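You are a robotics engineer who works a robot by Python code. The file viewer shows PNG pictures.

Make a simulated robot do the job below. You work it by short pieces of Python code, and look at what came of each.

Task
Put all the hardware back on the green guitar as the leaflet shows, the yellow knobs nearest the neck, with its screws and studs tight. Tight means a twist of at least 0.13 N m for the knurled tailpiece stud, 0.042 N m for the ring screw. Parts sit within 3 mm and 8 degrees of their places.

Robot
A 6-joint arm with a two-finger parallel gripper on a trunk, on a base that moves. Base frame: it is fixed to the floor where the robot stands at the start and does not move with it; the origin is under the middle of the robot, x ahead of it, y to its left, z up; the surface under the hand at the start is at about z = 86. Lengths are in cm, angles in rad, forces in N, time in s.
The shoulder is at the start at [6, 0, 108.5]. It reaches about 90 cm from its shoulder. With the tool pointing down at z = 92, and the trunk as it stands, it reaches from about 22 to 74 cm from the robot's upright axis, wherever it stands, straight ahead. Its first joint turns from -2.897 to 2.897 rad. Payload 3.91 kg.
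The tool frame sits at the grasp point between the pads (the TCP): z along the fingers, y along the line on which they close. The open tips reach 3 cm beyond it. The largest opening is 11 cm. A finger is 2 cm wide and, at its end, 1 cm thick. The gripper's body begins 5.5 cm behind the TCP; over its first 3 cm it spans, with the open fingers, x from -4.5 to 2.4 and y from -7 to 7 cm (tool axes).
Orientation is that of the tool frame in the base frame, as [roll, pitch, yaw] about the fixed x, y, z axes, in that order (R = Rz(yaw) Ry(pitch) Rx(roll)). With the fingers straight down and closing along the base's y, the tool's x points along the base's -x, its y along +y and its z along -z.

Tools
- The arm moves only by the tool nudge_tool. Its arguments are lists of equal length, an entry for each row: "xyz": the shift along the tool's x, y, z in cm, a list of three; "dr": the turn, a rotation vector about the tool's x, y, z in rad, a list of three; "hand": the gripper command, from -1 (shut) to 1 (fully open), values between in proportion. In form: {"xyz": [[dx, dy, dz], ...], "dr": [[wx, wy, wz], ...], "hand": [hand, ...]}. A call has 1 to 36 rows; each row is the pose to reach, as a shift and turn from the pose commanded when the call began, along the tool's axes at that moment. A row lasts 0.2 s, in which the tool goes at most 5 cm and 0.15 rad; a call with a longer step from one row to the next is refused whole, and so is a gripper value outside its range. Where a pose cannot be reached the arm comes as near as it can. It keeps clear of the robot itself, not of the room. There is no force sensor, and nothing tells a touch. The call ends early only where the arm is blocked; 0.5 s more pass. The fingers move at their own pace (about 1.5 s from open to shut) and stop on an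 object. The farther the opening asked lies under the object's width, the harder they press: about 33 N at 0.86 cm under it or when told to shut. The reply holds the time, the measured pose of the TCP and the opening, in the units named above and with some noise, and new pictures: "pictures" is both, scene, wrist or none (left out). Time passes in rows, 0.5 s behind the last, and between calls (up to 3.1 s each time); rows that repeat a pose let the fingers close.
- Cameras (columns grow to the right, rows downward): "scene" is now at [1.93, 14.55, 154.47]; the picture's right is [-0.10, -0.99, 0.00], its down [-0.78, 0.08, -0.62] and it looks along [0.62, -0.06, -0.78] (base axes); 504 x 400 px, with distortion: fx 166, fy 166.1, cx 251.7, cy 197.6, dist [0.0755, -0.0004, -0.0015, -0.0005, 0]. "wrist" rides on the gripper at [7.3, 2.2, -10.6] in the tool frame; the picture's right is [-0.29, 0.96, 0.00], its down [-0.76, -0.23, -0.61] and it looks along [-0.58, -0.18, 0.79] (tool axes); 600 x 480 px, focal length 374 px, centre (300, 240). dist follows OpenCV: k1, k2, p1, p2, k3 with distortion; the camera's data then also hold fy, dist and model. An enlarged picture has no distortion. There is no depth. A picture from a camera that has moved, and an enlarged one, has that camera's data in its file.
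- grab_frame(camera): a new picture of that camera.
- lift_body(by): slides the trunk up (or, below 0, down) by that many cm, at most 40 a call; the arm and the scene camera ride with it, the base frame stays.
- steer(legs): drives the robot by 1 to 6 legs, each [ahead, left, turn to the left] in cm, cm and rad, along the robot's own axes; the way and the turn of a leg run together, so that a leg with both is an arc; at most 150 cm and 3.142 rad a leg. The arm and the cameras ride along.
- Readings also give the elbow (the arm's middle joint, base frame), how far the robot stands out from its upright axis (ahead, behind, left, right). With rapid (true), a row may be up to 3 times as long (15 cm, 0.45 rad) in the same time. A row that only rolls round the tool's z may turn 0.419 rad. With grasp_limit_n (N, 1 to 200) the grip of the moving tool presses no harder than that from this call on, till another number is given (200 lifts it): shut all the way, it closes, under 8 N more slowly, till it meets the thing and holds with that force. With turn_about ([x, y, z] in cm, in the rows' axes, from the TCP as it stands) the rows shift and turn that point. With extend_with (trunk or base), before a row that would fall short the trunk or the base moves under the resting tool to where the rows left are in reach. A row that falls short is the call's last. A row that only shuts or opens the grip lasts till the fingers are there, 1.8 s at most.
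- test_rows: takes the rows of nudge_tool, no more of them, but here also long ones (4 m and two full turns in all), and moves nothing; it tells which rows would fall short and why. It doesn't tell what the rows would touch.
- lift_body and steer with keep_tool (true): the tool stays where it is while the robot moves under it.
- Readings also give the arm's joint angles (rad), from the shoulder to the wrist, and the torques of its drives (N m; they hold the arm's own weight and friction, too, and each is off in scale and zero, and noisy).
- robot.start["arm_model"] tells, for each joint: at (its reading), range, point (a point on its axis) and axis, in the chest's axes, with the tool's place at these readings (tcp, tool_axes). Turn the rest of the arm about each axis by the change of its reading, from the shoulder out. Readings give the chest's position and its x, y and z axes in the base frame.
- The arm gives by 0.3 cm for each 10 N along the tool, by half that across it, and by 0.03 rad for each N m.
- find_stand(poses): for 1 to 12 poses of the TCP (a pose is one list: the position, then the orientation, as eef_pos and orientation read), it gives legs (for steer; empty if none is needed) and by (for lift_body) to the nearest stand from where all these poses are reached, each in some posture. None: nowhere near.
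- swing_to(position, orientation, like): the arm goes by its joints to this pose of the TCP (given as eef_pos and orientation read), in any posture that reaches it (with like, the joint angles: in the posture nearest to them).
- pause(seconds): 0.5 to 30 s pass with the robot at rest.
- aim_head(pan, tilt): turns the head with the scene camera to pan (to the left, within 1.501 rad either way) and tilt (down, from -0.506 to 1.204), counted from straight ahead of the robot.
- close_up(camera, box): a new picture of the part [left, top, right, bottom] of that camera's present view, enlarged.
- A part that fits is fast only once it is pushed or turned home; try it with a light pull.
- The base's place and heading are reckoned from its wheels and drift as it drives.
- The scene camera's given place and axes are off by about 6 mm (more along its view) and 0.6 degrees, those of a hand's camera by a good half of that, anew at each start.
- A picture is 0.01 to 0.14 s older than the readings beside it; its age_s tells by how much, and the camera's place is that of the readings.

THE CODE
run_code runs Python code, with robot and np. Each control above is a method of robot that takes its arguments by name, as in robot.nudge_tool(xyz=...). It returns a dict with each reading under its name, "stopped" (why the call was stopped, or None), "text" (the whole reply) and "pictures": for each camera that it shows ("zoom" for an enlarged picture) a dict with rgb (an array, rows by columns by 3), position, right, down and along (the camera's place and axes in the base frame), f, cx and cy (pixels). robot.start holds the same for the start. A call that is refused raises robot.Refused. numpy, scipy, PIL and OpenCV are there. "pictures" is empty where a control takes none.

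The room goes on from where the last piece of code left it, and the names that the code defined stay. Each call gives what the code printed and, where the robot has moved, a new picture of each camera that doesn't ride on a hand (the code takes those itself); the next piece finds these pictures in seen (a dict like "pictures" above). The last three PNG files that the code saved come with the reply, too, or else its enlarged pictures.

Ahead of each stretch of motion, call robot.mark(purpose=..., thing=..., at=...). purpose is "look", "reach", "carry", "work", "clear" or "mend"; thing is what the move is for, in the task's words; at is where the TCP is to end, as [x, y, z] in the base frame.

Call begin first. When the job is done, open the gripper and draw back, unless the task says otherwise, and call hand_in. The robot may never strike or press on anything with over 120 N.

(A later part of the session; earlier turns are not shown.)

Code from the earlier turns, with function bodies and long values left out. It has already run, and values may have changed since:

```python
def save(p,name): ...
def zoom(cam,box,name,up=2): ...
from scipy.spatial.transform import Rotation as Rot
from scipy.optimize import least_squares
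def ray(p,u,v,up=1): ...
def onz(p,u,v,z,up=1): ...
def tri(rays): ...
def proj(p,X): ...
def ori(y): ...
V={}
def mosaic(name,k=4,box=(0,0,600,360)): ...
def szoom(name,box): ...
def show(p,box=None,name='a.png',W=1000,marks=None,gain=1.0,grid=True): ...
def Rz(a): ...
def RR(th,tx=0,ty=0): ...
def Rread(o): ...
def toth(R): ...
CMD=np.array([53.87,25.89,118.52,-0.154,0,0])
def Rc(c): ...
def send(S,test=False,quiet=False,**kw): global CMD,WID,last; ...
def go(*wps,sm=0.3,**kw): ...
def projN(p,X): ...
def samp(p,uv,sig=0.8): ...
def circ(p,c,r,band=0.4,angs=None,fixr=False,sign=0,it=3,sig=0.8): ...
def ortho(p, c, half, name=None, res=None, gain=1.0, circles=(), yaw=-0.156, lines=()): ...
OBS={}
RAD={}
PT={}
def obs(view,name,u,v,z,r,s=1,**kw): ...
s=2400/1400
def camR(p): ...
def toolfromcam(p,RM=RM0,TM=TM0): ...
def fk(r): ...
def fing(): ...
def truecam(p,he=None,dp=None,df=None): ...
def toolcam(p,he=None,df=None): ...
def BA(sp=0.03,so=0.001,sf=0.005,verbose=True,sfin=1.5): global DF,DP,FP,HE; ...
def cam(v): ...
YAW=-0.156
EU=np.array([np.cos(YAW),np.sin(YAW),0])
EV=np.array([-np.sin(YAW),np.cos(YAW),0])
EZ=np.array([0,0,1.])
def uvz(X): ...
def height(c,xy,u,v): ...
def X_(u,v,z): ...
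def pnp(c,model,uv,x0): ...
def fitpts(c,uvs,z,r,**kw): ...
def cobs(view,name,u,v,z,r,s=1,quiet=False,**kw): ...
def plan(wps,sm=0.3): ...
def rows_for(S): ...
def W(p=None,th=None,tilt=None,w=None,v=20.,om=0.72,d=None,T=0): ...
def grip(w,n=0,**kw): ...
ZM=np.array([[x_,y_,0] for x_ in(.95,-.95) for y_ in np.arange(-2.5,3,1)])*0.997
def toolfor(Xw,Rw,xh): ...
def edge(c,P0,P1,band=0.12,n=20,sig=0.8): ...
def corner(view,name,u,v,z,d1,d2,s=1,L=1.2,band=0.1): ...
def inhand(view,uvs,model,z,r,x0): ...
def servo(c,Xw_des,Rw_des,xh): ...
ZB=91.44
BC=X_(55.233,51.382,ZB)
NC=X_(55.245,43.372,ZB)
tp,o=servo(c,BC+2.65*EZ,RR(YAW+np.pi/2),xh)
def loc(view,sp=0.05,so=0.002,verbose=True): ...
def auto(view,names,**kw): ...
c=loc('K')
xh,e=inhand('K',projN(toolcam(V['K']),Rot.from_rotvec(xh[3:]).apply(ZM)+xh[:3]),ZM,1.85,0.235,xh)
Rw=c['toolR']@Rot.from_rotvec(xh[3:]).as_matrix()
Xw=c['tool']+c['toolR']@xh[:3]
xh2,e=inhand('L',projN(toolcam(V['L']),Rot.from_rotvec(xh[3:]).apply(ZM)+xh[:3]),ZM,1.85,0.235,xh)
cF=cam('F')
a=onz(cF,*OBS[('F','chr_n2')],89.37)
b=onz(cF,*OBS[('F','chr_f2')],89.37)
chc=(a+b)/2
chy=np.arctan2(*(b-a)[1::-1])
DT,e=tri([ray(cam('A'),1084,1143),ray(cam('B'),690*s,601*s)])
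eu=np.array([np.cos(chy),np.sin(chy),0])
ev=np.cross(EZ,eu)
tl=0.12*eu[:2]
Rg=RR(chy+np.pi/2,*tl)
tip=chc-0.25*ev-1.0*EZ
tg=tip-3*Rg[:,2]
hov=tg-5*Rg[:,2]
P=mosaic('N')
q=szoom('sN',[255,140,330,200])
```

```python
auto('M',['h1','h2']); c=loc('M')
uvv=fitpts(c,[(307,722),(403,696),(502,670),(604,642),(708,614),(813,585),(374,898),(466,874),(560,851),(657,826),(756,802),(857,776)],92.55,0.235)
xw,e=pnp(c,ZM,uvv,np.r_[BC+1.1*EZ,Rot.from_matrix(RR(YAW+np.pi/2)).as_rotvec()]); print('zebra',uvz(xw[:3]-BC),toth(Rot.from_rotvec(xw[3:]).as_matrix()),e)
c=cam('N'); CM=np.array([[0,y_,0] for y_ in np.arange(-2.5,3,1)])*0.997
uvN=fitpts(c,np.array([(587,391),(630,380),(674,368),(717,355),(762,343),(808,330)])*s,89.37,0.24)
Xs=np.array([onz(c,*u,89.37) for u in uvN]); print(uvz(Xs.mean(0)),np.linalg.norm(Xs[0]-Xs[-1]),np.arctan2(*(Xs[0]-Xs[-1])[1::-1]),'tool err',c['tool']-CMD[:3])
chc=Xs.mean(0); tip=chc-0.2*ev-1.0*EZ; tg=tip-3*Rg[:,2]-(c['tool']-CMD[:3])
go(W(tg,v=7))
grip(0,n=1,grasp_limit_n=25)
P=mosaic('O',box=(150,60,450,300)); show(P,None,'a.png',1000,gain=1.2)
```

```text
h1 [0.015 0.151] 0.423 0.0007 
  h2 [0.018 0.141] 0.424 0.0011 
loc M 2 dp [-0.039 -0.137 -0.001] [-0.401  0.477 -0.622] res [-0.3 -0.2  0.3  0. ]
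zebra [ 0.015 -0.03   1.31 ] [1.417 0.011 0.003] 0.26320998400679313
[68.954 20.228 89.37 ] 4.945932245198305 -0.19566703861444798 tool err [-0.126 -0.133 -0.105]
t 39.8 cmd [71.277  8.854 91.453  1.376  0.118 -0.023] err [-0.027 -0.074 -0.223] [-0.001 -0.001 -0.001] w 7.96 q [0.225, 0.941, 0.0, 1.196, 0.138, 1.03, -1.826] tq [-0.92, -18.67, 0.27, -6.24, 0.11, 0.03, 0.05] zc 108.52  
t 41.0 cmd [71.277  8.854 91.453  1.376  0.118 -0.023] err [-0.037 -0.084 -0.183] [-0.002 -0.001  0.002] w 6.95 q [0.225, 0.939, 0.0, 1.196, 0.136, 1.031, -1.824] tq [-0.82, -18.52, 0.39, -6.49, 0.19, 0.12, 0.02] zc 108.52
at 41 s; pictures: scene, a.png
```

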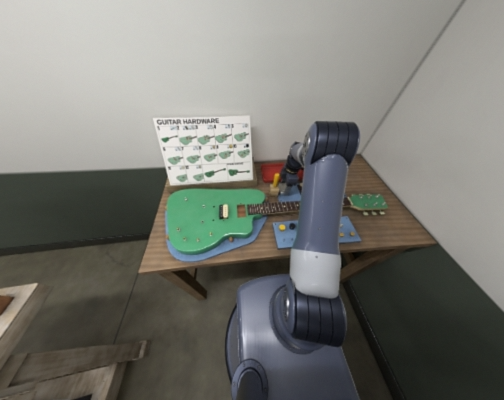

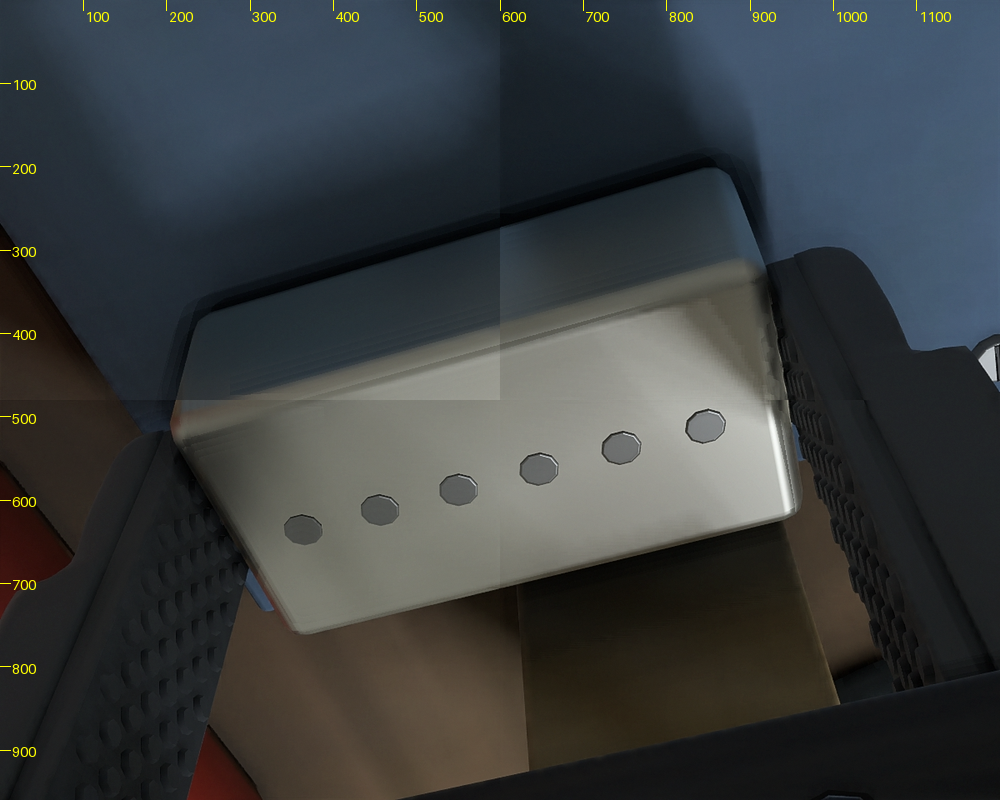

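```python
tc=toolcam(V['O']); uvO=fitpts(tc,np.array([(303,529),(380,510),(458,490),(539,469),(621,448),(705,426)])*1.2,1.9,0.24)
def pnp_line(tc,model,uvv,x0):
    f=lambda x:np.r_[(projN(tc,Rot.from_rotvec(x[3:]).apply(model)+x[:3])-uvv).ravel(),(x[4]-x0[4])*1000]
    r=least_squares(f,x0); return r.x,np.sqrt((r.fun**2).mean())
xh,e=pnp_line(tc,CM,uvO,[-0.2,0,1.9,0,0.12,0]); print(xh,e)
print(toth(toolfromcam(V['O'])[1]@Rot.from_rotvec(xh[3:]).as_matrix()))
tp,R=toolfor(NC+3.5*EZ,RR(YAW+np.pi/2),xh); o=toth(R); print(tp,o)
robot.mark(purpose='carry',thing='chrome pickup',at=[float(a) for a in tp-[0,0,2]])
go(W(d=-6.5*Rg[:,2],v=9),W(X_(62,19,99.5),v=15),W(X_(56.5,24,99.5),v=18),W(tp+[0,0,2.5],th=o[0],tilt=o[1:],v=18),W(tp,v=6))
P=mosaic('P'); show(P,None,'a.png',1400,gain=1.2)
```

```text
[-0.322  0.005  2.057 -0.025  0.12  -0.018] 0.1345208798773777
[1.392 0.003 0.026]
[61.171 33.712 96.943] [ 1.397  0.114 -0.045]
t 44.7 cmd [61.171 33.712 96.943  1.397  0.114 -0.045] err [-0.091 -0.102 -0.003] [-0.006  0.     0.003] w 6.95 q [-0.271, 0.548, 0.0, 1.716, 0.148, 0.829, -1.372] tq [-0.35, -13.38, 0.4, -5.95, 0.16, -0.06, -0.02] zc 108.52
at 45 s; pictures: scene, a.png
```

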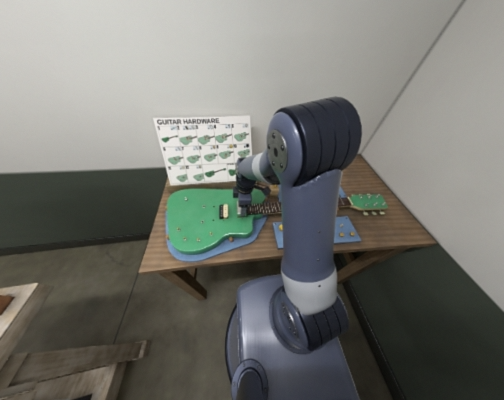

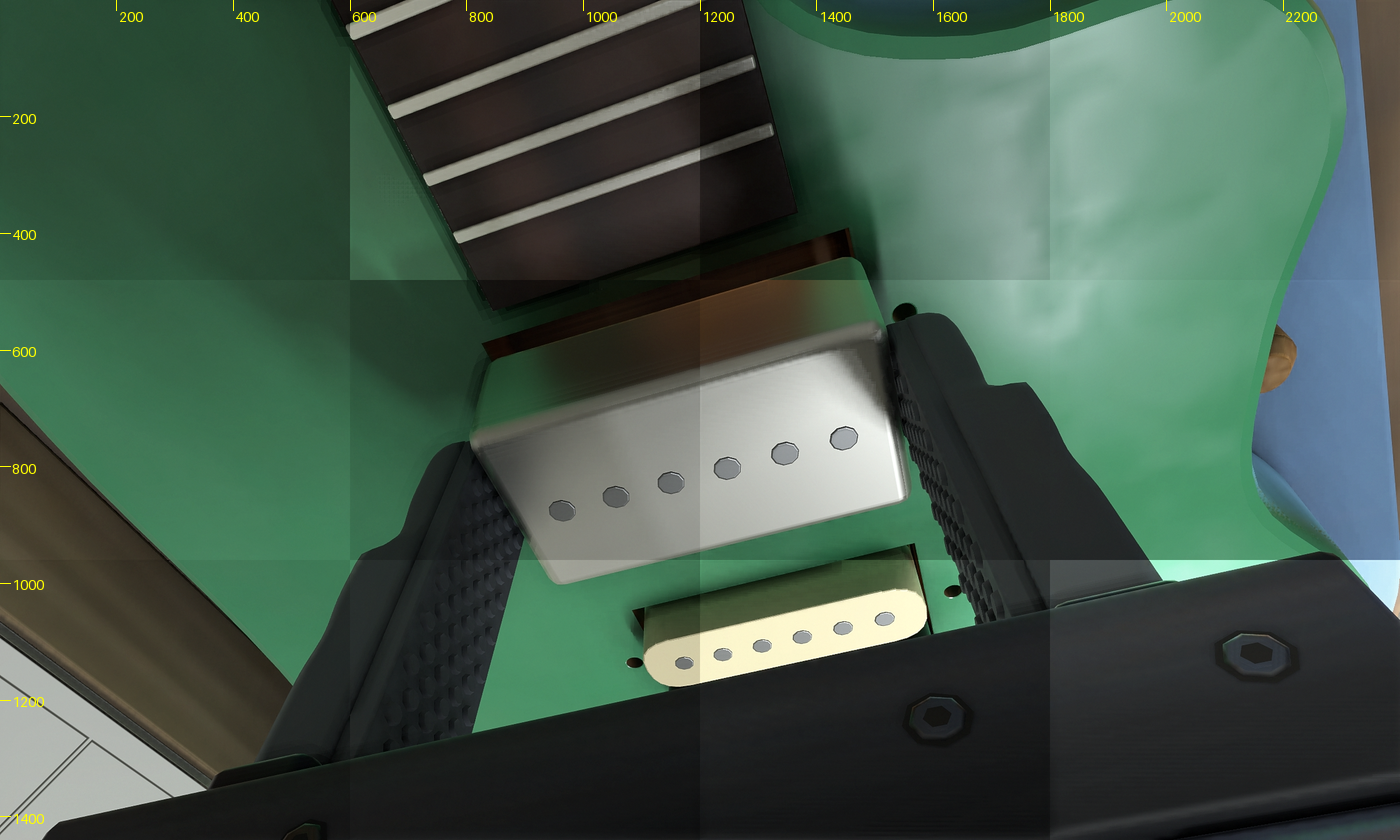

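```python
def pnp_fix(tc,model,uvv,x0,free=(0,1,2)):
    x0=np.array(x0,float); free=list(free)
    def f(z):
        x=x0.copy(); x[free]=z; return (projN(tc,Rot.from_rotvec(x[3:]).apply(model)+x[:3])-uvv).ravel()
    r=least_squares(f,x0[free]); x=x0.copy(); x[free]=r.x; return x,np.sqrt((r.fun**2).mean())
print(pnp_fix(toolcam(V['O']),CM,uvO,[-0.2,0,1.9,0,0.12,0]))
tc=toolcam(V['P']); uvP=fitpts(tc,np.array([(561,510),(615,496),(670,482),(727,468),(785,453),(843,438)])*s,2.0,0.24)
xh,e=pnp_fix(tc,CM,uvP,[-0.2,0,1.9,0,0.12,0]); print(xh,e)
auto('P',['s1','s2'])
corner('P','cn1',850,228,ZB,EU,EV,s,L=0.36,band=0.06); corner('P','cn4',482,343,ZB,-EU,EV,s,L=0.36,band=0.06)
OBS[('P','cb4')]=np.array([915,543])*s; OBS[('P','cb3')]=np.array([633,609])*s
OBS.pop(('B','cn1'))
BA(0.05,0.0015,0.003,verbose=False)
for k in ('cn1','cn2','cn3','cn4','s1','s2','s4'): print(k,uvz(PT[k]))
c=cam('P'); Rw=c['toolR']@Rot.from_rotvec(xh[3:]).as_matrix(); Xw=c['tool']+c['toolR']@xh[:3]
NC=np.mean([PT['cn%d'%i] for i in(1,2,3,4)],0); print(uvz(NC))
print('top',uvz(Xw-NC),'bottom',uvz(Xw+2.55*Rw[:,2]-NC),toth(Rw))
def boxlines(Xw,Rw,hx,hy,z0,z1):
    return [np.array([Xw+Rw@[a*hx,b*hy,z] for a,b in((1,1),(1,-1),(-1,-1),(-1,1),(1,1))]) for z in(z0,z1)]
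show(V['P'],(750,350,1650,1050),'a.png',1200,gain=1.4,marks={i:projN(c,L) for i,L in enumerate(boxlines(Xw,Rw,1.9,3.48,0.1,2.55))})
```

```text
(array([-0.359,  0.001,  2.119,  0.   ,  0.12 ,  0.   ]), np.float64(0.4084352856311126))
[-0.342  0.006  2.091  0.     0.12   0.   ] 0.23260110801564277
  s1 [0.019 0.076] 0.222 0.0019 
  s2 [0.03 0.08] 0.221 0.0032 
P cn1 [51.697 41.485 91.44 ] [-2.076 -0.748]
P cn4 [58.858 41.493 91.44 ] [-0.958  0.65 ]
cost 47.7 HE [-0.121 -0.002 -0.005] [-5.608  2.224 -4.223] sd [0.035 0.022 0.053] [1.183 1.228 1.095] FP [0.977 0.079] df 0.0009 0.0017
F 21 rms 0.34 dp [-0.045  0.008 -0.058] [-1.291  1.27  -0.039] [('ms1', array([-0.5, -1.8]))]
cn1 [51.685 41.412 91.461]
cn2 [51.682 45.374 91.455]
cn3 [58.838 45.378 91.45 ]
cn4 [58.866 41.433 91.43 ]
s1 [59.504 51.412 91.469]
s2 [51.    51.406 91.469]
s4 [51.009 43.395 91.449]
[55.268 43.399 91.449]
top [-0.147 -0.151  3.408] bottom [-0.095 -0.15   0.858] [ 1.388 -0.003 -0.02 ]
at 45 s; pictures: a.png
```

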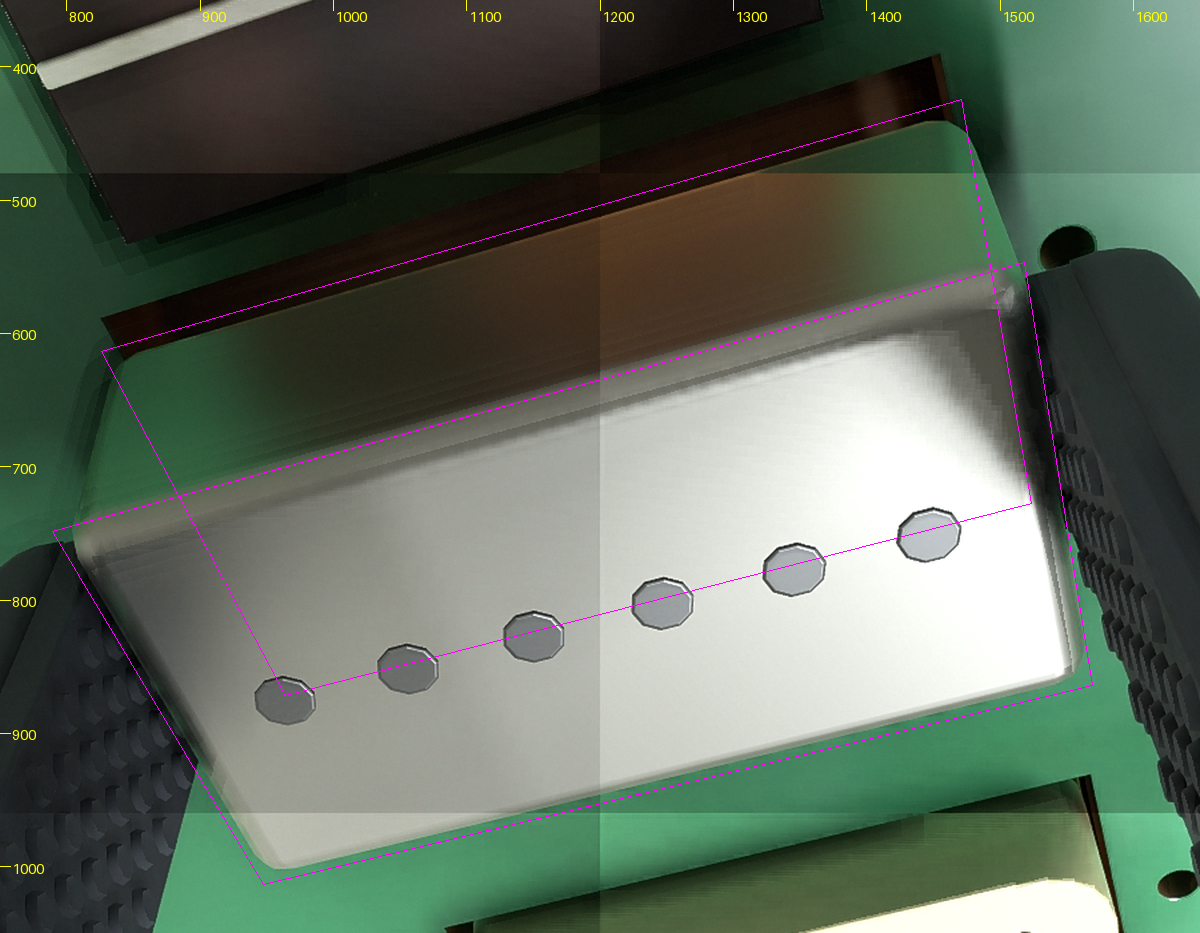

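```python
ZB=91.455; NC[2]=ZB
tp,o=servo(c,NC+2.8*EZ,RR(YAW+np.pi/2),xh); print(tp,o)
go(W(tp,th=o[0],tilt=o[1:],v=2,om=0.1),W(d=-1.5*EZ,v=2),sm=0.2)
P=mosaic('Q',box=(150,0,450,360)); show(P,None,'a.png',900,gain=1.3)
tc=toolcam(V['Q']); print(pnp_fix(tc,CM,fitpts(tc,projN(tc,Rot.from_rotvec(xh[3:]).apply(CM)+xh[:3]),2.1,0.24),xh))
```

```text
[61.397 33.83  96.342] [ 1.422  0.118 -0.021]
t 46.6 cmd [61.397 33.83  94.842  1.422  0.118 -0.021] err [-0.067 -0.1   -0.012] [-0.005 -0.001  0.001] w 6.95 q [-0.272, 0.606, 0.0, 1.705, 0.157, 0.803, -1.407] tq [-1.77, -13.69, 0.18, -6.31, 0.29, -0.23, 0.0] zc 108.52  
(array([-0.327,  0.012,  2.061,  0.   ,  0.12 ,  0.   ]), np.float64(0.24307659795222633))
at 47 s; pictures: scene, a.png
```

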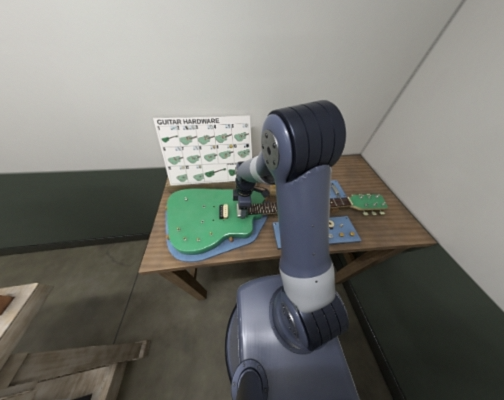

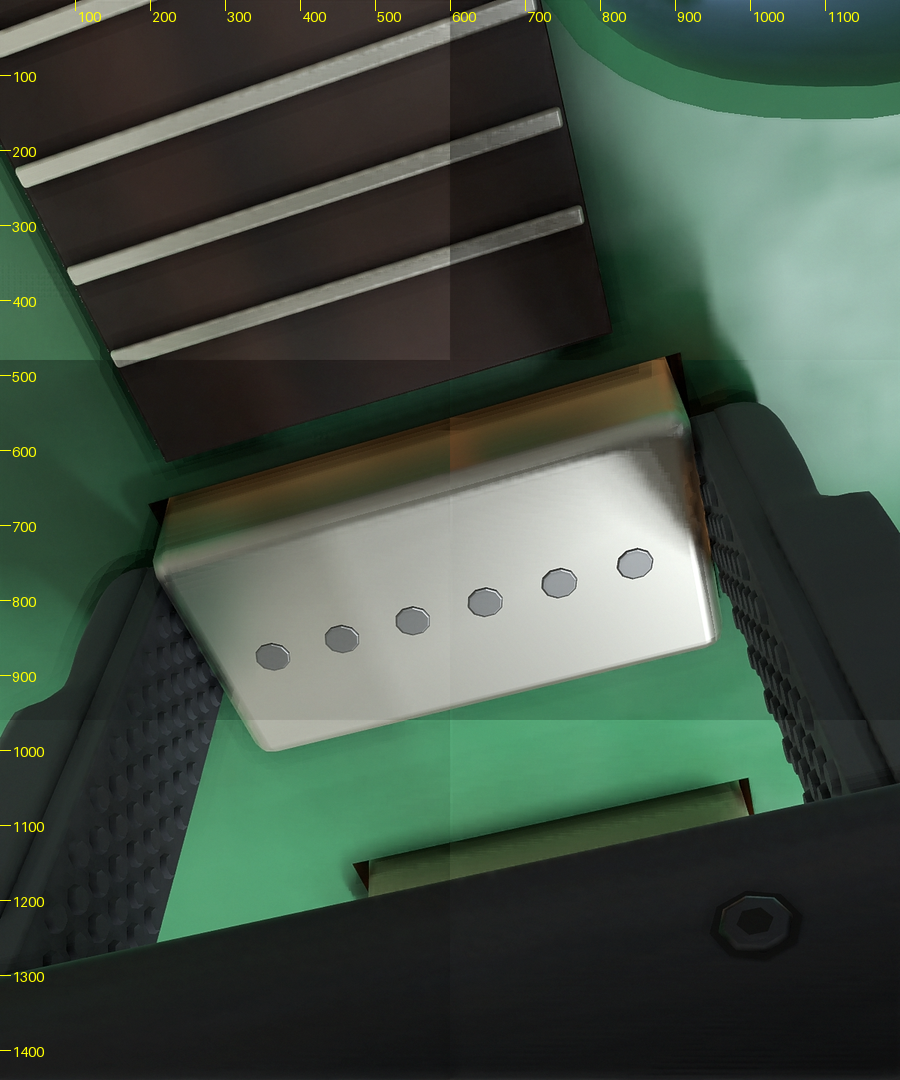

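```python
robot.mark(purpose='clear',thing='chrome pickup',at=[61.4,33.8,98])
grip(8.0)
cF=cam('F')
ra,_,_=circ(cF,X_(72.25,7.97,87.95),0.25); rb,_,_=circ(cF,X_(64.0,5.98,87.95),0.25); print(uvz(ra),uvz(rb),np.linalg.norm(ra-rb))
OBS[('F','r1a')]=proj(cF,ra); OBS[('F','r1b')]=proj(cF,rb)
rc_,_,_=circ(cF,X_(64.0,0.77,87.95),0.25); OBS[('F','r2b')]=proj(cF,rc_)
r1=(ra+rb)/2; y1=np.arctan2(*(ra-rb)[1::-1])
robot.mark(purpose='reach',thing='first pickup ring',at=[float(r1[0]),float(r1[1]),90.5])
go(W(d=[0,0,3.5],v=10),W(X_(56.5,22,99),tilt=[0,0],w=10.8,v=22),W([r1[0],r1[1],95.0],th=y1+np.pi/2,v=18))
P=mosaic('R'); show(P,None,'a.png',1400,gain=1.2)
q=szoom('sR',[205,190,265,238]); show(q,None,'c.png',1008)
```

```text
t 47.2 cmd [61.397 33.83  94.842  1.422  0.118 -0.021] err [ 0.083 -0.13   0.018] [ 0.002 -0.003  0.002] w 8.05 q [-0.272, 0.607, 0.0, 1.7, 0.155, 0.806, -1.414] tq [-0.32, -13.53, 0.32, -5.41, 0.15, 0.06, -0.02] zc 108.52  
[72.202  7.915 87.95 ] [63.962  5.951 87.95 ] 8.47102471557221
t 50.5 cmd [68.333 -3.729 95.     1.649  0.     0.   ] err [-0.113 -0.161  0.1  ] [-0.001 -0.002  0.006] w 10.86 q [0.407, 0.941, 0.0, 1.061, -0.003, 1.143, -2.206] tq [0.06, -19.31, 0.29, -6.84, 0.07, 0.04, -0.01] zc 108.27
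at 50 s; pictures: scene, a.png, c.png
```

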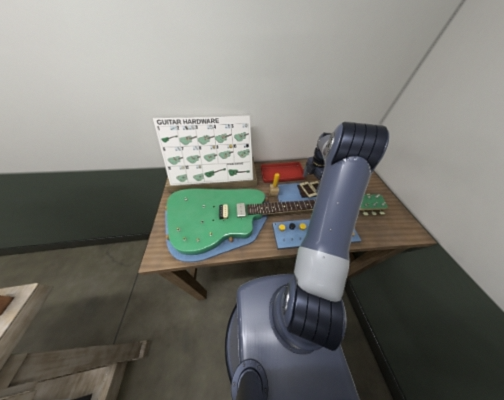

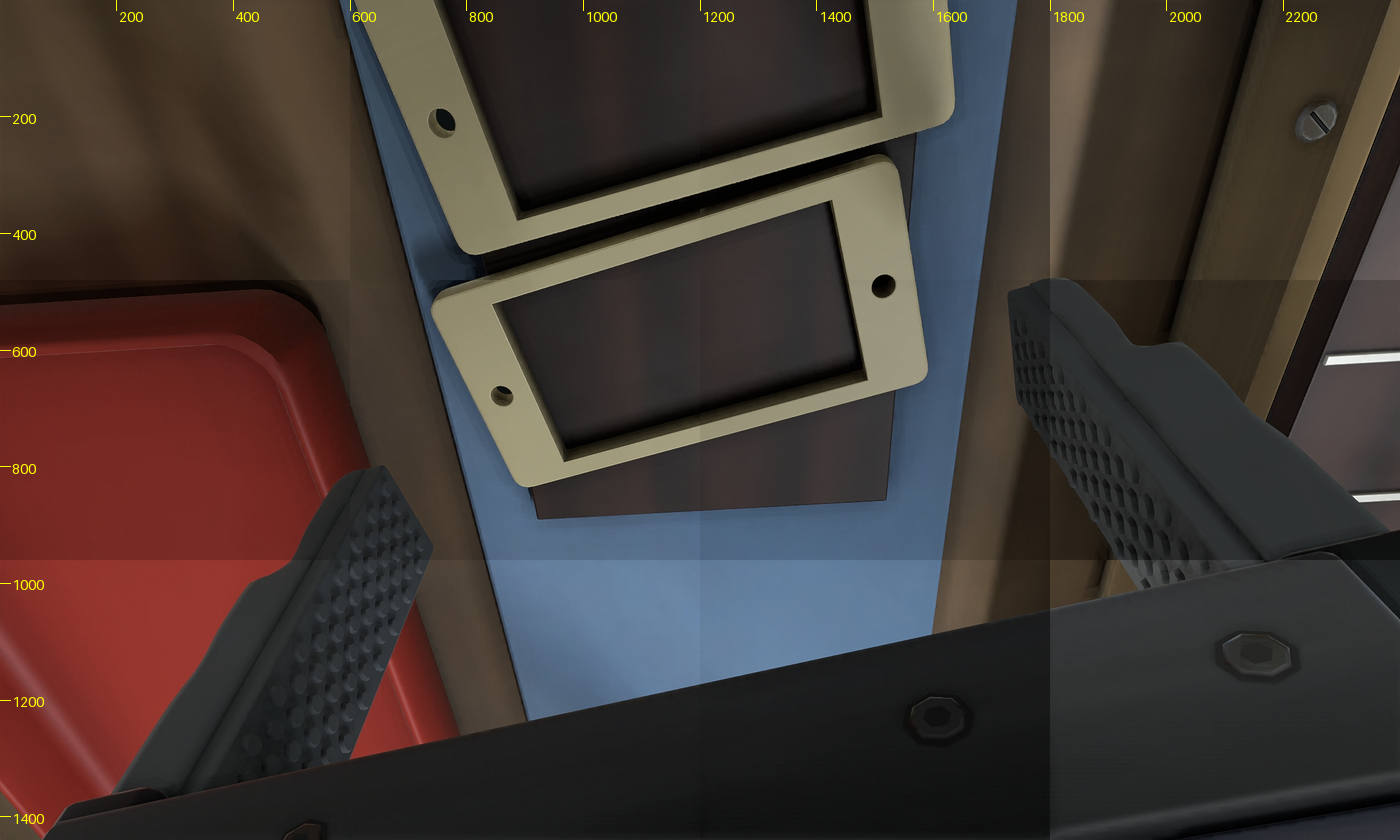

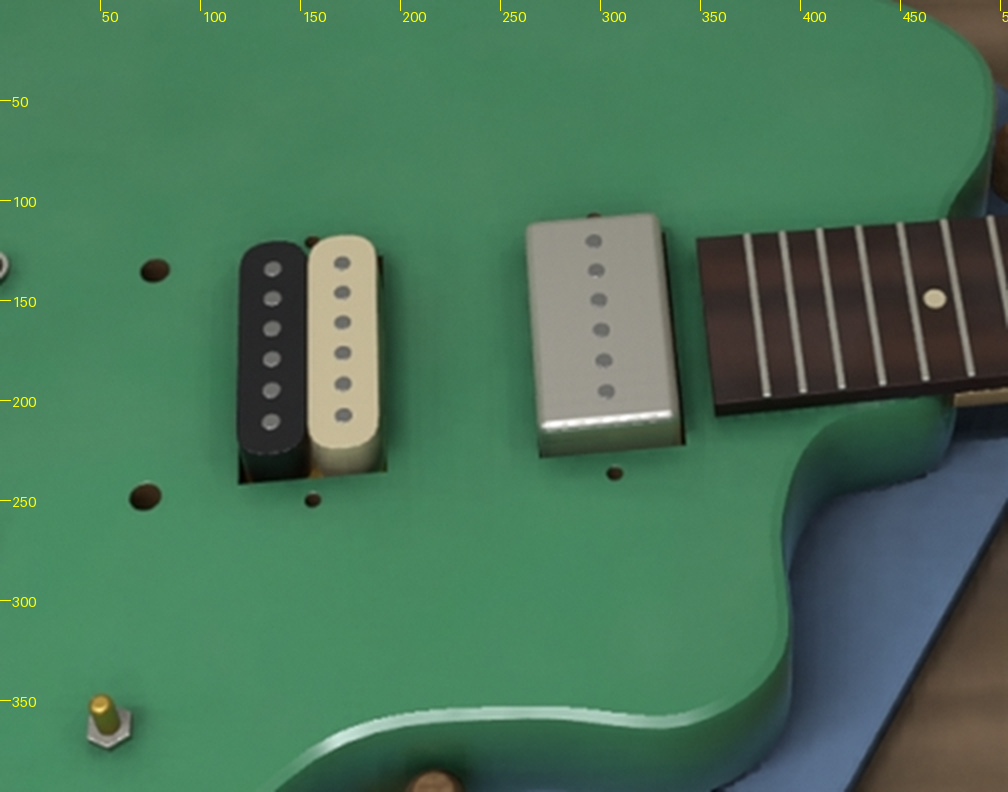

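```python
cobs('R','r1a',502,395,87.95,0.25,s); cobs('R','r1b',883,286,87.95,0.25,s); cobs('R','r2a',441,122,87.95,0.25,s)
e1=np.array([np.cos(y1),np.sin(y1),0]); e2=np.cross(EZ,e1)
corner('R','ri1',493,304,87.95,-e1,e2,s); corner('R','ri2',832,200,87.95,e1,e2,s); corner('R','ri3',867,380,87.95,e1,-e2,s); corner('R','ri4',564,461,87.95,-e1,-e2,s)
cF=cam('F')
for n in ('ri1','ri2','ri3','ri4'):
    X=onz(cam('R'),*OBS[('R',n)],87.95); corner('F',n,*proj(cF,X),87.95,(-e1 if n in('ri1','ri4') else e1),(e2 if n in('ri1','ri2') else -e2),1,band=0.2)
BA(0.05,0.0015,0.003,verbose=False)
for n in('r1a','r1b','ri1','ri2','ri3','ri4'): print(n,uvz(PT[n]))
print(np.linalg.norm(PT['r1a']-PT['r1b']),np.linalg.norm(PT['ri1']-PT['ri2']),np.linalg.norm(PT['ri3']-PT['ri2']))
c=cam('R'); print('inner wall bottom',height(c,PT['ri4'],570*s,446*s),height(c,PT['ri3'],858*s,369*s))
r1=(PT['r1a']+PT['r1b'])/2; y1=np.arctan2(*(PT['r1a']-PT['r1b'])[1::-1]); print(r1,y1,c['tool'],toth(c['toolR']))
ortho(c,r1,(5,6),'a.png',res=0.012,gain=1.5,yaw=y1)
show(V['R'],(900,680,1100,840),'b.png',800,gain=2.5)
```

```text
R r1a [72.167  7.873 87.95 ] 0.244 0.0013
R r1b [63.904  5.913 87.95 ] 0.244 0.0012
R r2a [72.201  2.375 87.95 ] 0.244 0.0015
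R ri1 [71.97   5.797 87.95 ] [-1.887  0.554]
R ri2 [65.014  4.146 87.95 ] [ 0.32  -0.439]
R ri3 [64.101  7.99  87.95 ] [1.539 0.129]
R ri4 [71.055  9.639 87.95 ] [-0.022  2.321]
F ri1 [71.998  5.846 87.95 ] [2.071 0.857]
F ri2 [65.07   4.193 87.95 ] [2.59  2.156]
F ri3 [64.162  8.019 87.95 ] [1.723 2.52 ]
F ri4 [71.097  9.669 87.95 ] [1.37  1.325]
cost 48.4 HE [-0.131  0.004  0.008] [-5.212  2.296 -3.826] sd [0.034 0.022 0.05 ] [1.123 1.198 1.008] FP [0.976 0.078] df 0.0003 0.0016
F 27 rms 0.3 dp [-0.054 -0.001 -0.045] [-1.47   1.338 -0.1  ] [('ms1', array([-0.5, -1.9]))]
r1a [72.182  7.888 87.978]
r1b [63.939  5.931 87.989]
ri1 [71.984  5.818 87.973]
ri2 [65.045  4.17  87.985]
ri3 [64.137  7.999 87.994]
ri4 [71.072  9.644 87.988]
8.472069772098171 7.132378919886736 3.9350919898007857
inner wall bottom [71.658 -1.49  87.204] [64.717 -2.039 87.326]
[68.307 -3.749 87.984] 0.07706119977897723 [68.183 -3.773 94.959] [1.646 0.001 0.006]
at 50 s; pictures: a.png, b.png
```

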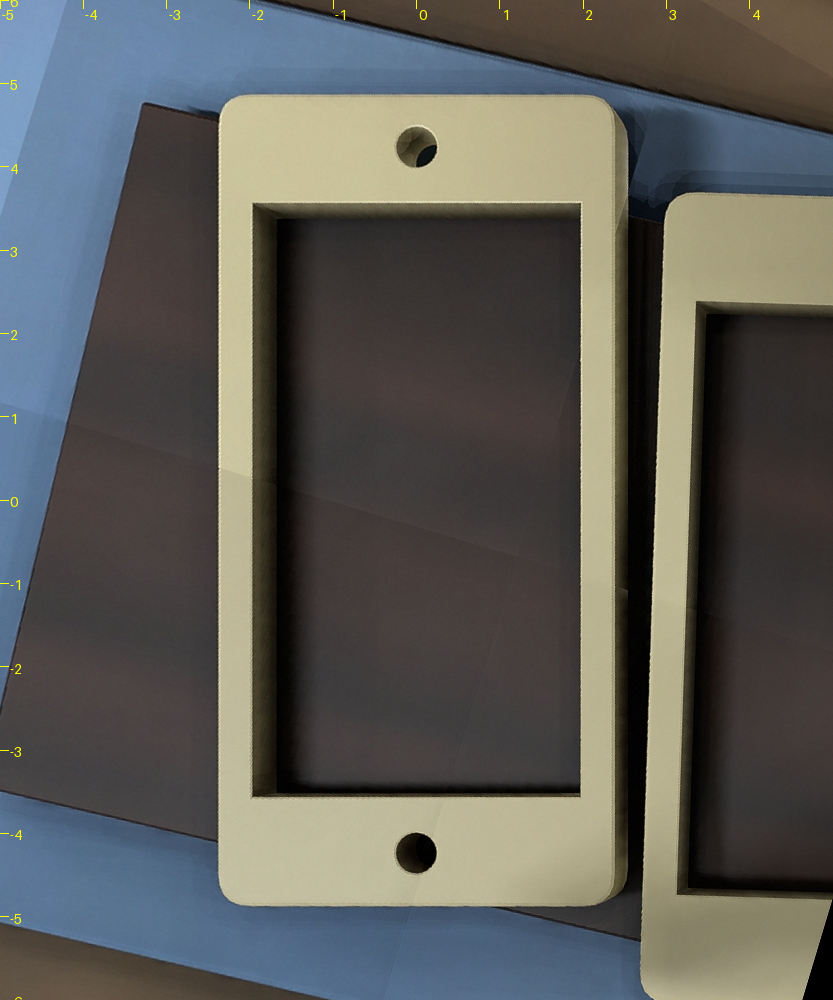

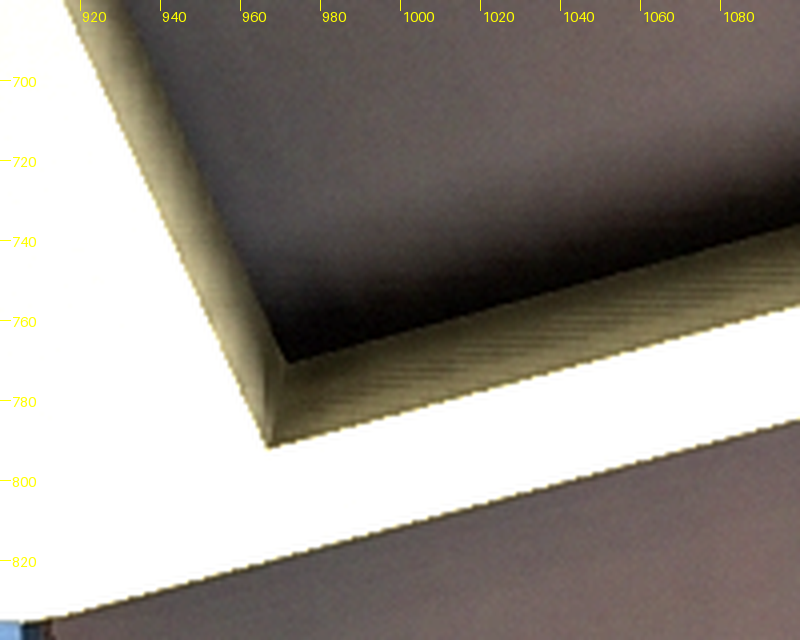

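```python
print(height(c,PT['ri4'],972,770.5))
err=c['tool']-CMD[:3]
tg=np.r_[r1[:2],90.47]-err
go(W(tg+[0,0,1.2],v=8),W(tg,v=4))
grip(0,n=1,grasp_limit_n=20)
RM=np.array([[0,-4.245,0],[0,4.245,0],[1.97,-3.575,0],[1.97,3.575,0],[-1.97,3.575,0],[-1.97,-3.575,0]])
def ring_in(view,x0,show_=None):
    tc=toolcam(V[view]); x=np.array(x0,float)
    for it,band in enumerate((0.25,0.08)):
        R=Rot.from_rotvec(x[3:]).as_matrix(); M=RM@R.T+x[:3]
        q=dict(tc); q['position']=R.T@(tc['position']-x[:3]); 
        for k in('right','down','along'): q[k]=R.T@tc[k]
        uvs=[proj(q,circ(q,m,0.245,band=0.7 if it==0 else 0.3)[0]) for m in RM[:2]]
        if it==0:
            x,e=pnp_fix(tc,RM[:2],np.array(uvs),x); continue
        for m in RM[2:]:
            d1=np.array([-np.sign(m[0]),0,0]);d2=np.array([0,-np.sign(m[1]),0])
            a0,a1=edge(q,m+0.15*d1,m+1.6*d1,band); b0,b1=edge(q,m+0.15*d2,m+2*d2,band)
            t=np.linalg.solve(np.c_[(a1-a0)[:2],-(b1-b0)[:2]],(b0-a0)[:2]); uvs.append(proj(q,a0+t[0]*(a1-a0)))
        x,e=pnp(tc,RM,np.array(uvs),x)
    return x,e
P=mosaic('S',box=(150,60,450,300)); show(P,None,'a.png',1000,gain=1.2)
print(ring_in('S',[0,0,2.5,0,0,0]))
```

```text
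[71.703 -1.514 87.392]
t 52.0 cmd [68.457 -3.705 90.511  1.649  0.     0.   ] err [ 0.023 -0.055  0.139] [-0.003 -0.     0.002] w 10.86 q [0.407, 1.011, 0.0, 1.08, -0.002, 1.051, -2.208] tq [-0.48, -19.59, 0.26, -6.21, 0.0, -0.08, -0.01] zc 108.27  
t 53.2 cmd [68.457 -3.705 90.511  1.649  0.     0.   ] err [ 0.023 -0.185  0.119] [-0.003 -0.     0.004] w 9.74 q [0.407, 1.012, 0.0, 1.073, -0.002, 1.056, -2.208] tq [-0.32, -19.06, 0.38, -5.9, 0.05, -0.04, 0.02] zc 108.28  
(array([-0.017,  0.007,  2.58 ,  0.   , -0.003, -0.002]), np.float64(0.20341237969331907))
at 53 s; pictures: scene, a.png
```

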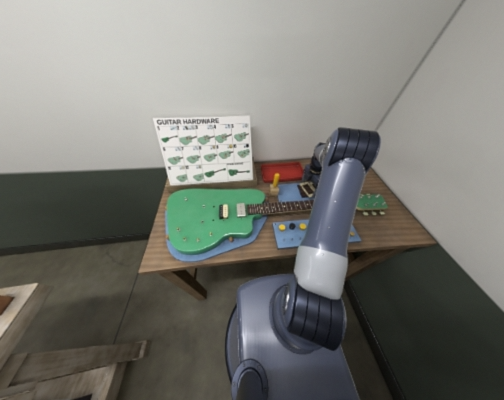

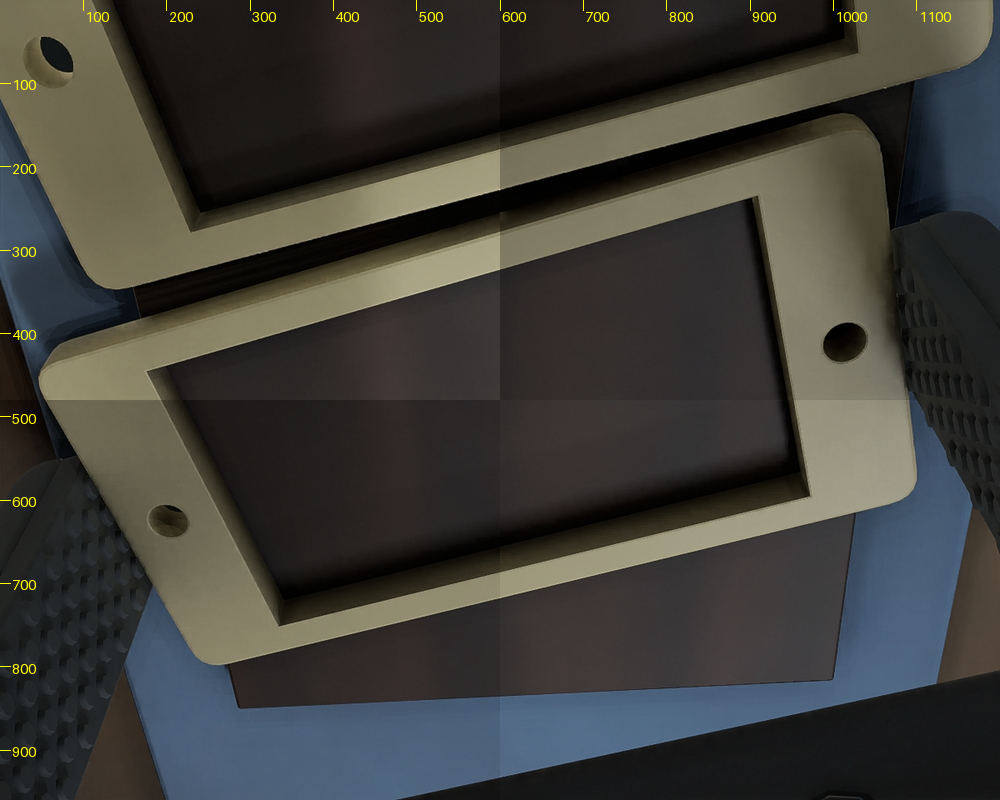

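```python
xh,e=ring_in('S',[0,0,2.58,0,0,0])
BC=(PT['s1']+PT['s2'])/2; print(uvz(BC)); 
tp,R=toolfor(BC+2.3*EZ,RR(YAW+np.pi/2),xh); o=toth(R)
robot.mark(purpose='carry',thing='first pickup ring',at=[float(a) for a in tp-[0,0,1.7]])
go(W(d=[0,0,6],v=10),W(X_(56.5,21,98.5),th=o[0],v=20),W(tp+[0,0,2],tilt=o[1:],v=20),W(tp,v=6))
P=mosaic('T'); show(P,None,'a.png',1400,gain=1.2)
xh,e=ring_in('T',xh); print(xh,e)
```

```text
[55.254 51.408 91.467]
t 57.9 cmd [62.577 42.187 96.347  1.413 -0.003  0.001] err [-0.087 -0.157  0.073] [ 0.002 -0.001  0.   ] w 9.74 q [-0.506, 0.656, 0.0, 1.546, -0.005, 0.941, -1.059] tq [-0.36, -14.34, 0.09, -5.78, 0.07, -0.01, 0.0] zc 108.49  
[-0.022 -0.023  2.588 -0.016 -0.008 -0.01 ] 1.1894862806558972
at 58 s; pictures: scene, a.png
```

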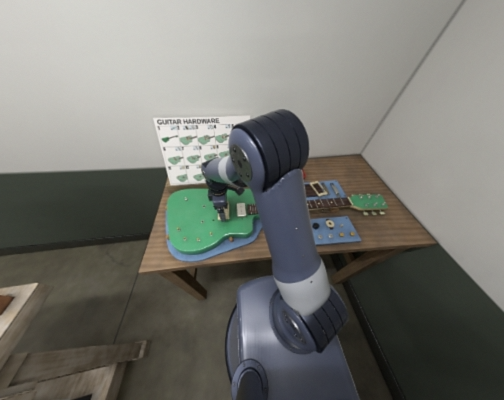

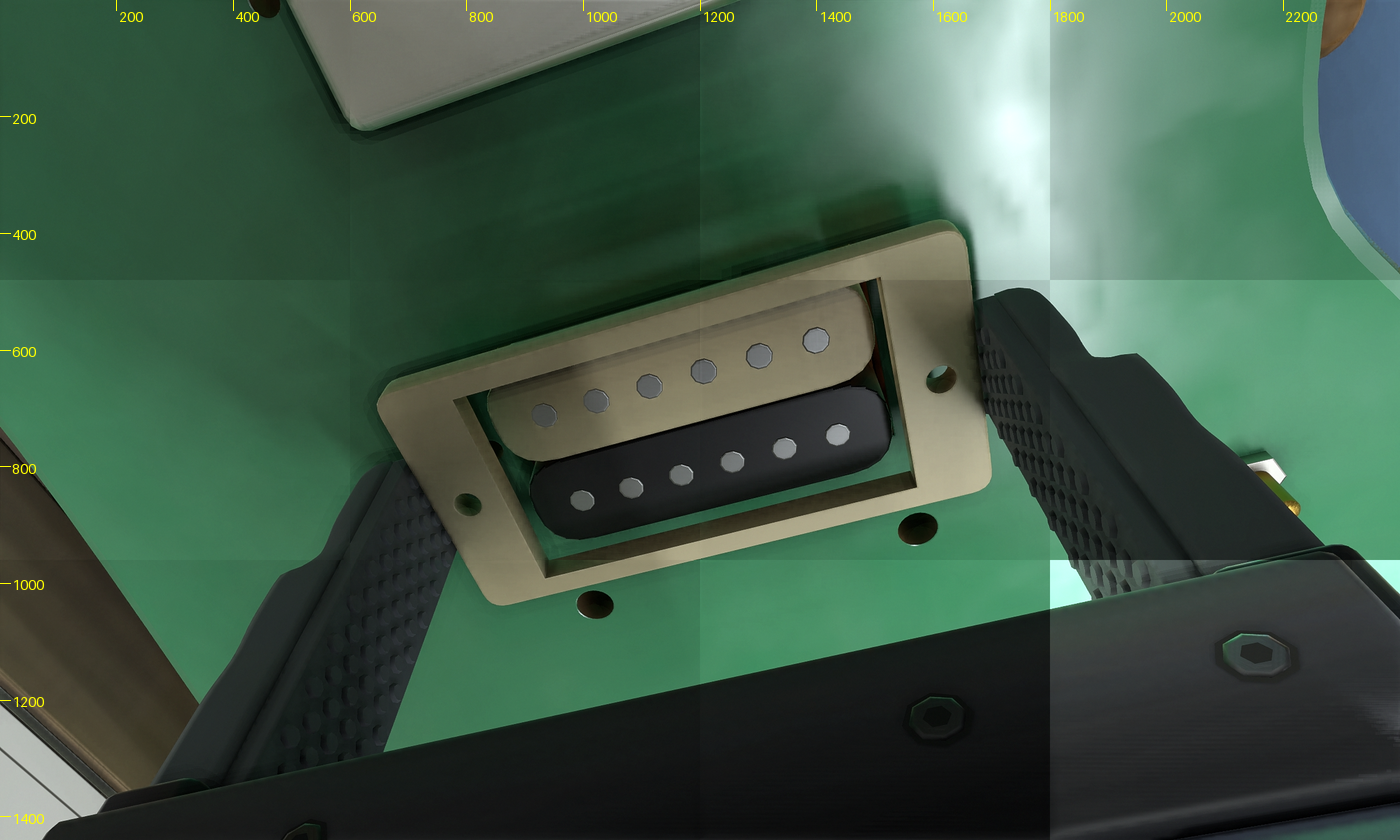

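```python
xh,e=ring_in('S',[0,0,2.58,0,0,0])
uvM=fitpts(cam('M'),[(307,722),(403,696),(502,670),(604,642),(708,614),(813,585),(374,898),(466,874),(560,851),(657,826),(756,802),(857,776)],92.65,0.235)
uvT=fitpts(cam('T'),np.array([(544,415),(596,401),(649,386),(703,371),(759,356),(816,340),(582,500),(631,488),(681,475),(732,461),(785,448),(838,434)])*s,92.65,0.235)
uvP=fitpts(cam('P'),np.array([(684,663),(722,654),(762,645),(802,637),(843,628),(884,618)])*s,92.65,0.235)
for i in range(12):
    OBS[('M','zb%d'%i)]=uvM[i]; OBS[('T','zb%d'%i)]=uvT[i]; RAD['zb%d'%i]=0.235
    if i<6: OBS[('P','zb%d'%i)]=uvP[i]
auto('T',['h1','h2'])
BA(0.05,0.0015,0.003,verbose=False)
BC=(PT['s1']+PT['s2'])/2; zb=np.mean([PT['zb%d'%i] for i in range(12)],0); print('BC',uvz(BC),'zebra',uvz(zb-BC),uvz(PT['zb0']-PT['zb5']),uvz(PT['zb0']-PT['zb6']),uvz(PT['s1']-PT['s2']))
c=cam('T'); Rw=c['toolR']@Rot.from_rotvec(xh[3:]).as_matrix(); Xw=c['tool']+c['toolR']@xh[:3]; print('ring',uvz(Xw-BC),toth(Rw),DP['T'])
show(V['T'],(600,330,1750,1100),'a.png',1300,gain=1.4,marks={**{i:projN(c,L) for i,L in enumerate(boxlines(Xw,Rw,1.97,3.575,0,0.6))},'a':proj(c,Xw+Rw@RM[0]),'b':proj(c,Xw+Rw@RM[1])})
```

```text
h1 [ 0.085 -0.006] 0.423 0.0016 
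  h2 [ 0.081 -0.006] 0.424 0.0006 
cost 57.9 HE [-0.129  0.008  0.008] [-5.141  2.155 -3.599] sd [0.033 0.021 0.048] [1.111 1.165 0.979] FP [0.976 0.078] df 0.0004 0.0015
F 27 rms 0.3 dp [-0.055 -0.    -0.046] [-1.427  1.363 -0.153] [('ms1', array([-0.4, -1.9]))]
BC [55.266 51.405 91.471] zebra [ 0.023 -0.01   1.222] [ 5.01   0.006 -0.015] [-0.001 -1.909 -0.001] [8.502 0.002 0.001]
ring [-0.049 -0.15   2.223] [ 1.416 -0.002 -0.002] [-0.063  0.015 -0.018  0.001  0.     0.   ]
at 58 s; pictures: a.png
```

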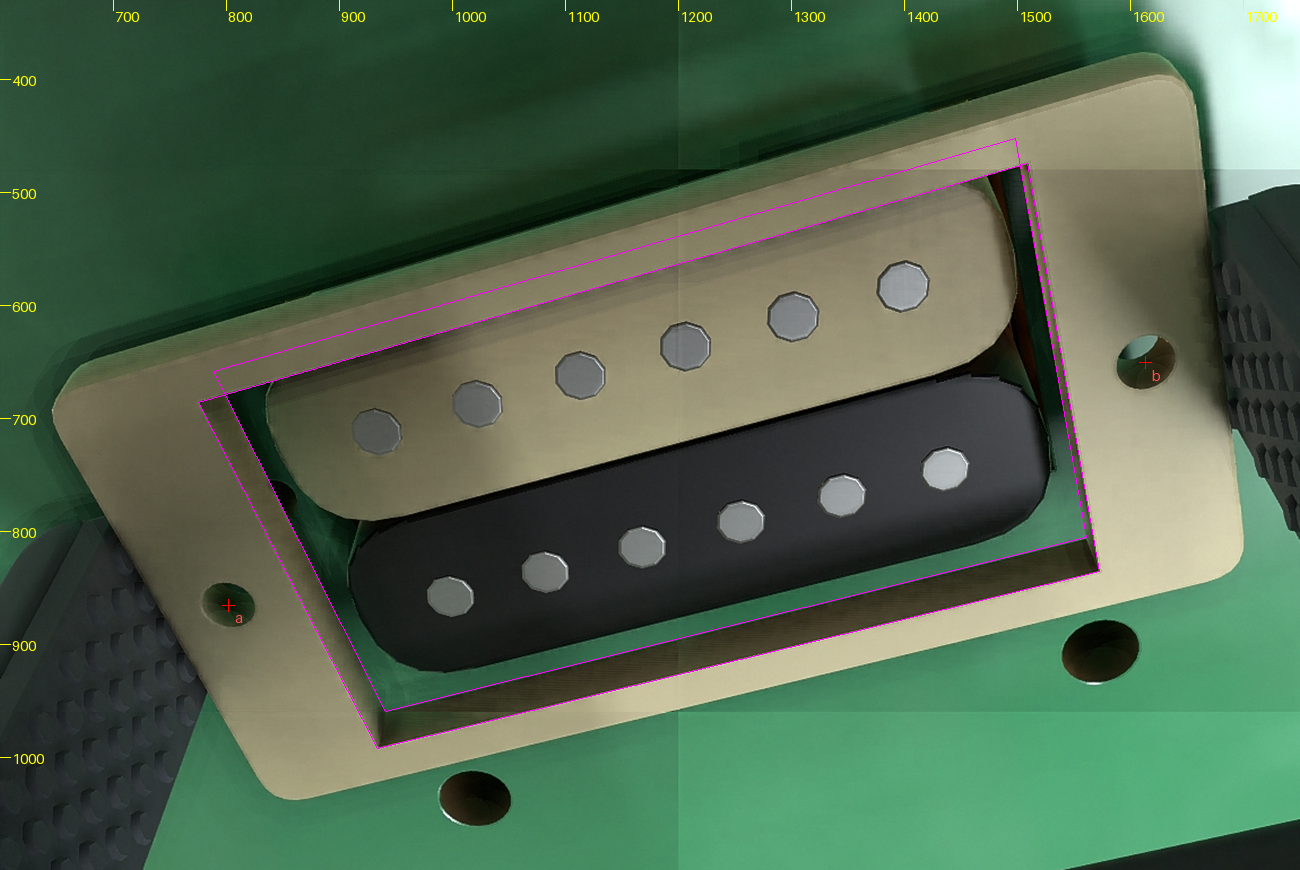

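```python
tp,o=servo(c,BC+1.95*EZ,RR(YAW+np.pi/2),xh); print(tp,o)
go(W(tp,th=o[0],tilt=o[1:],v=1.5,om=0.1),W(d=-1.2*EZ,v=2),sm=0.2)
P=mosaic('U',box=(150,60,450,300)); show(P,None,'a.png',1000,gain=1.3)
auto('U',['h1','h2']+['zb%d'%i for i in(0,2,5,6,8,11)]); c=loc('U')
print(ring_in('U',xh))
Rw=c['toolR']@Rot.from_rotvec(xh[3:]).as_matrix(); Xw=c['tool']+c['toolR']@xh[:3]; print('ring',uvz(Xw-BC),toth(Rw))
```

```text
[62.653 42.322 96.074] [ 1.412 -0.     0.003]
t 59.3 cmd [62.653 42.322 94.874  1.412 -0.     0.003] err [ 0.017 -0.092  0.066] [ 0.003 -0.004 -0.002] w 9.74 q [-0.508, 0.686, 0.0, 1.55, -0.007, 0.908, -1.058] tq [-0.29, -15.11, 0.35, -5.59, 0.02, -0.02, 0.0] zc 108.49  
  h1 [0.004 0.097] 0.425 0.0007 
  h2 [-0.048  0.109] 0.427 0.0028 
  zb0 [0.001 0.068] 0.234 0.0058 
  zb2 [-0.021  0.074] 0.239 0.0037 
  zb5 [-0.037  0.068] 0.227 0.0042 
  zb6 [-0.001  0.09 ] 0.235 0.0022 
  zb8 [-0.011  0.096] 0.232 0.0029 
  zb11 [-0.041  0.094] 0.216 0.0028 
loc U 8 dp [ 0.031 -0.03  -0.099] [-0.104 -0.488  0.25 ] res [ 0.2  0.4 -0.1  0.   0.4  0.3 -0.5  0.   0.4  0.5 -0.2 -0.2  0.2 -0.8 -0.3 -0.4]
(array([-0.014,  0.006,  2.567, -0.005, -0.013,  0.   ]), np.float64(1.411779844351259))
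ring [0.052 0.008 0.777] [ 1.416 -0.002 -0.001]
at 59 s; pictures: scene, a.png
```

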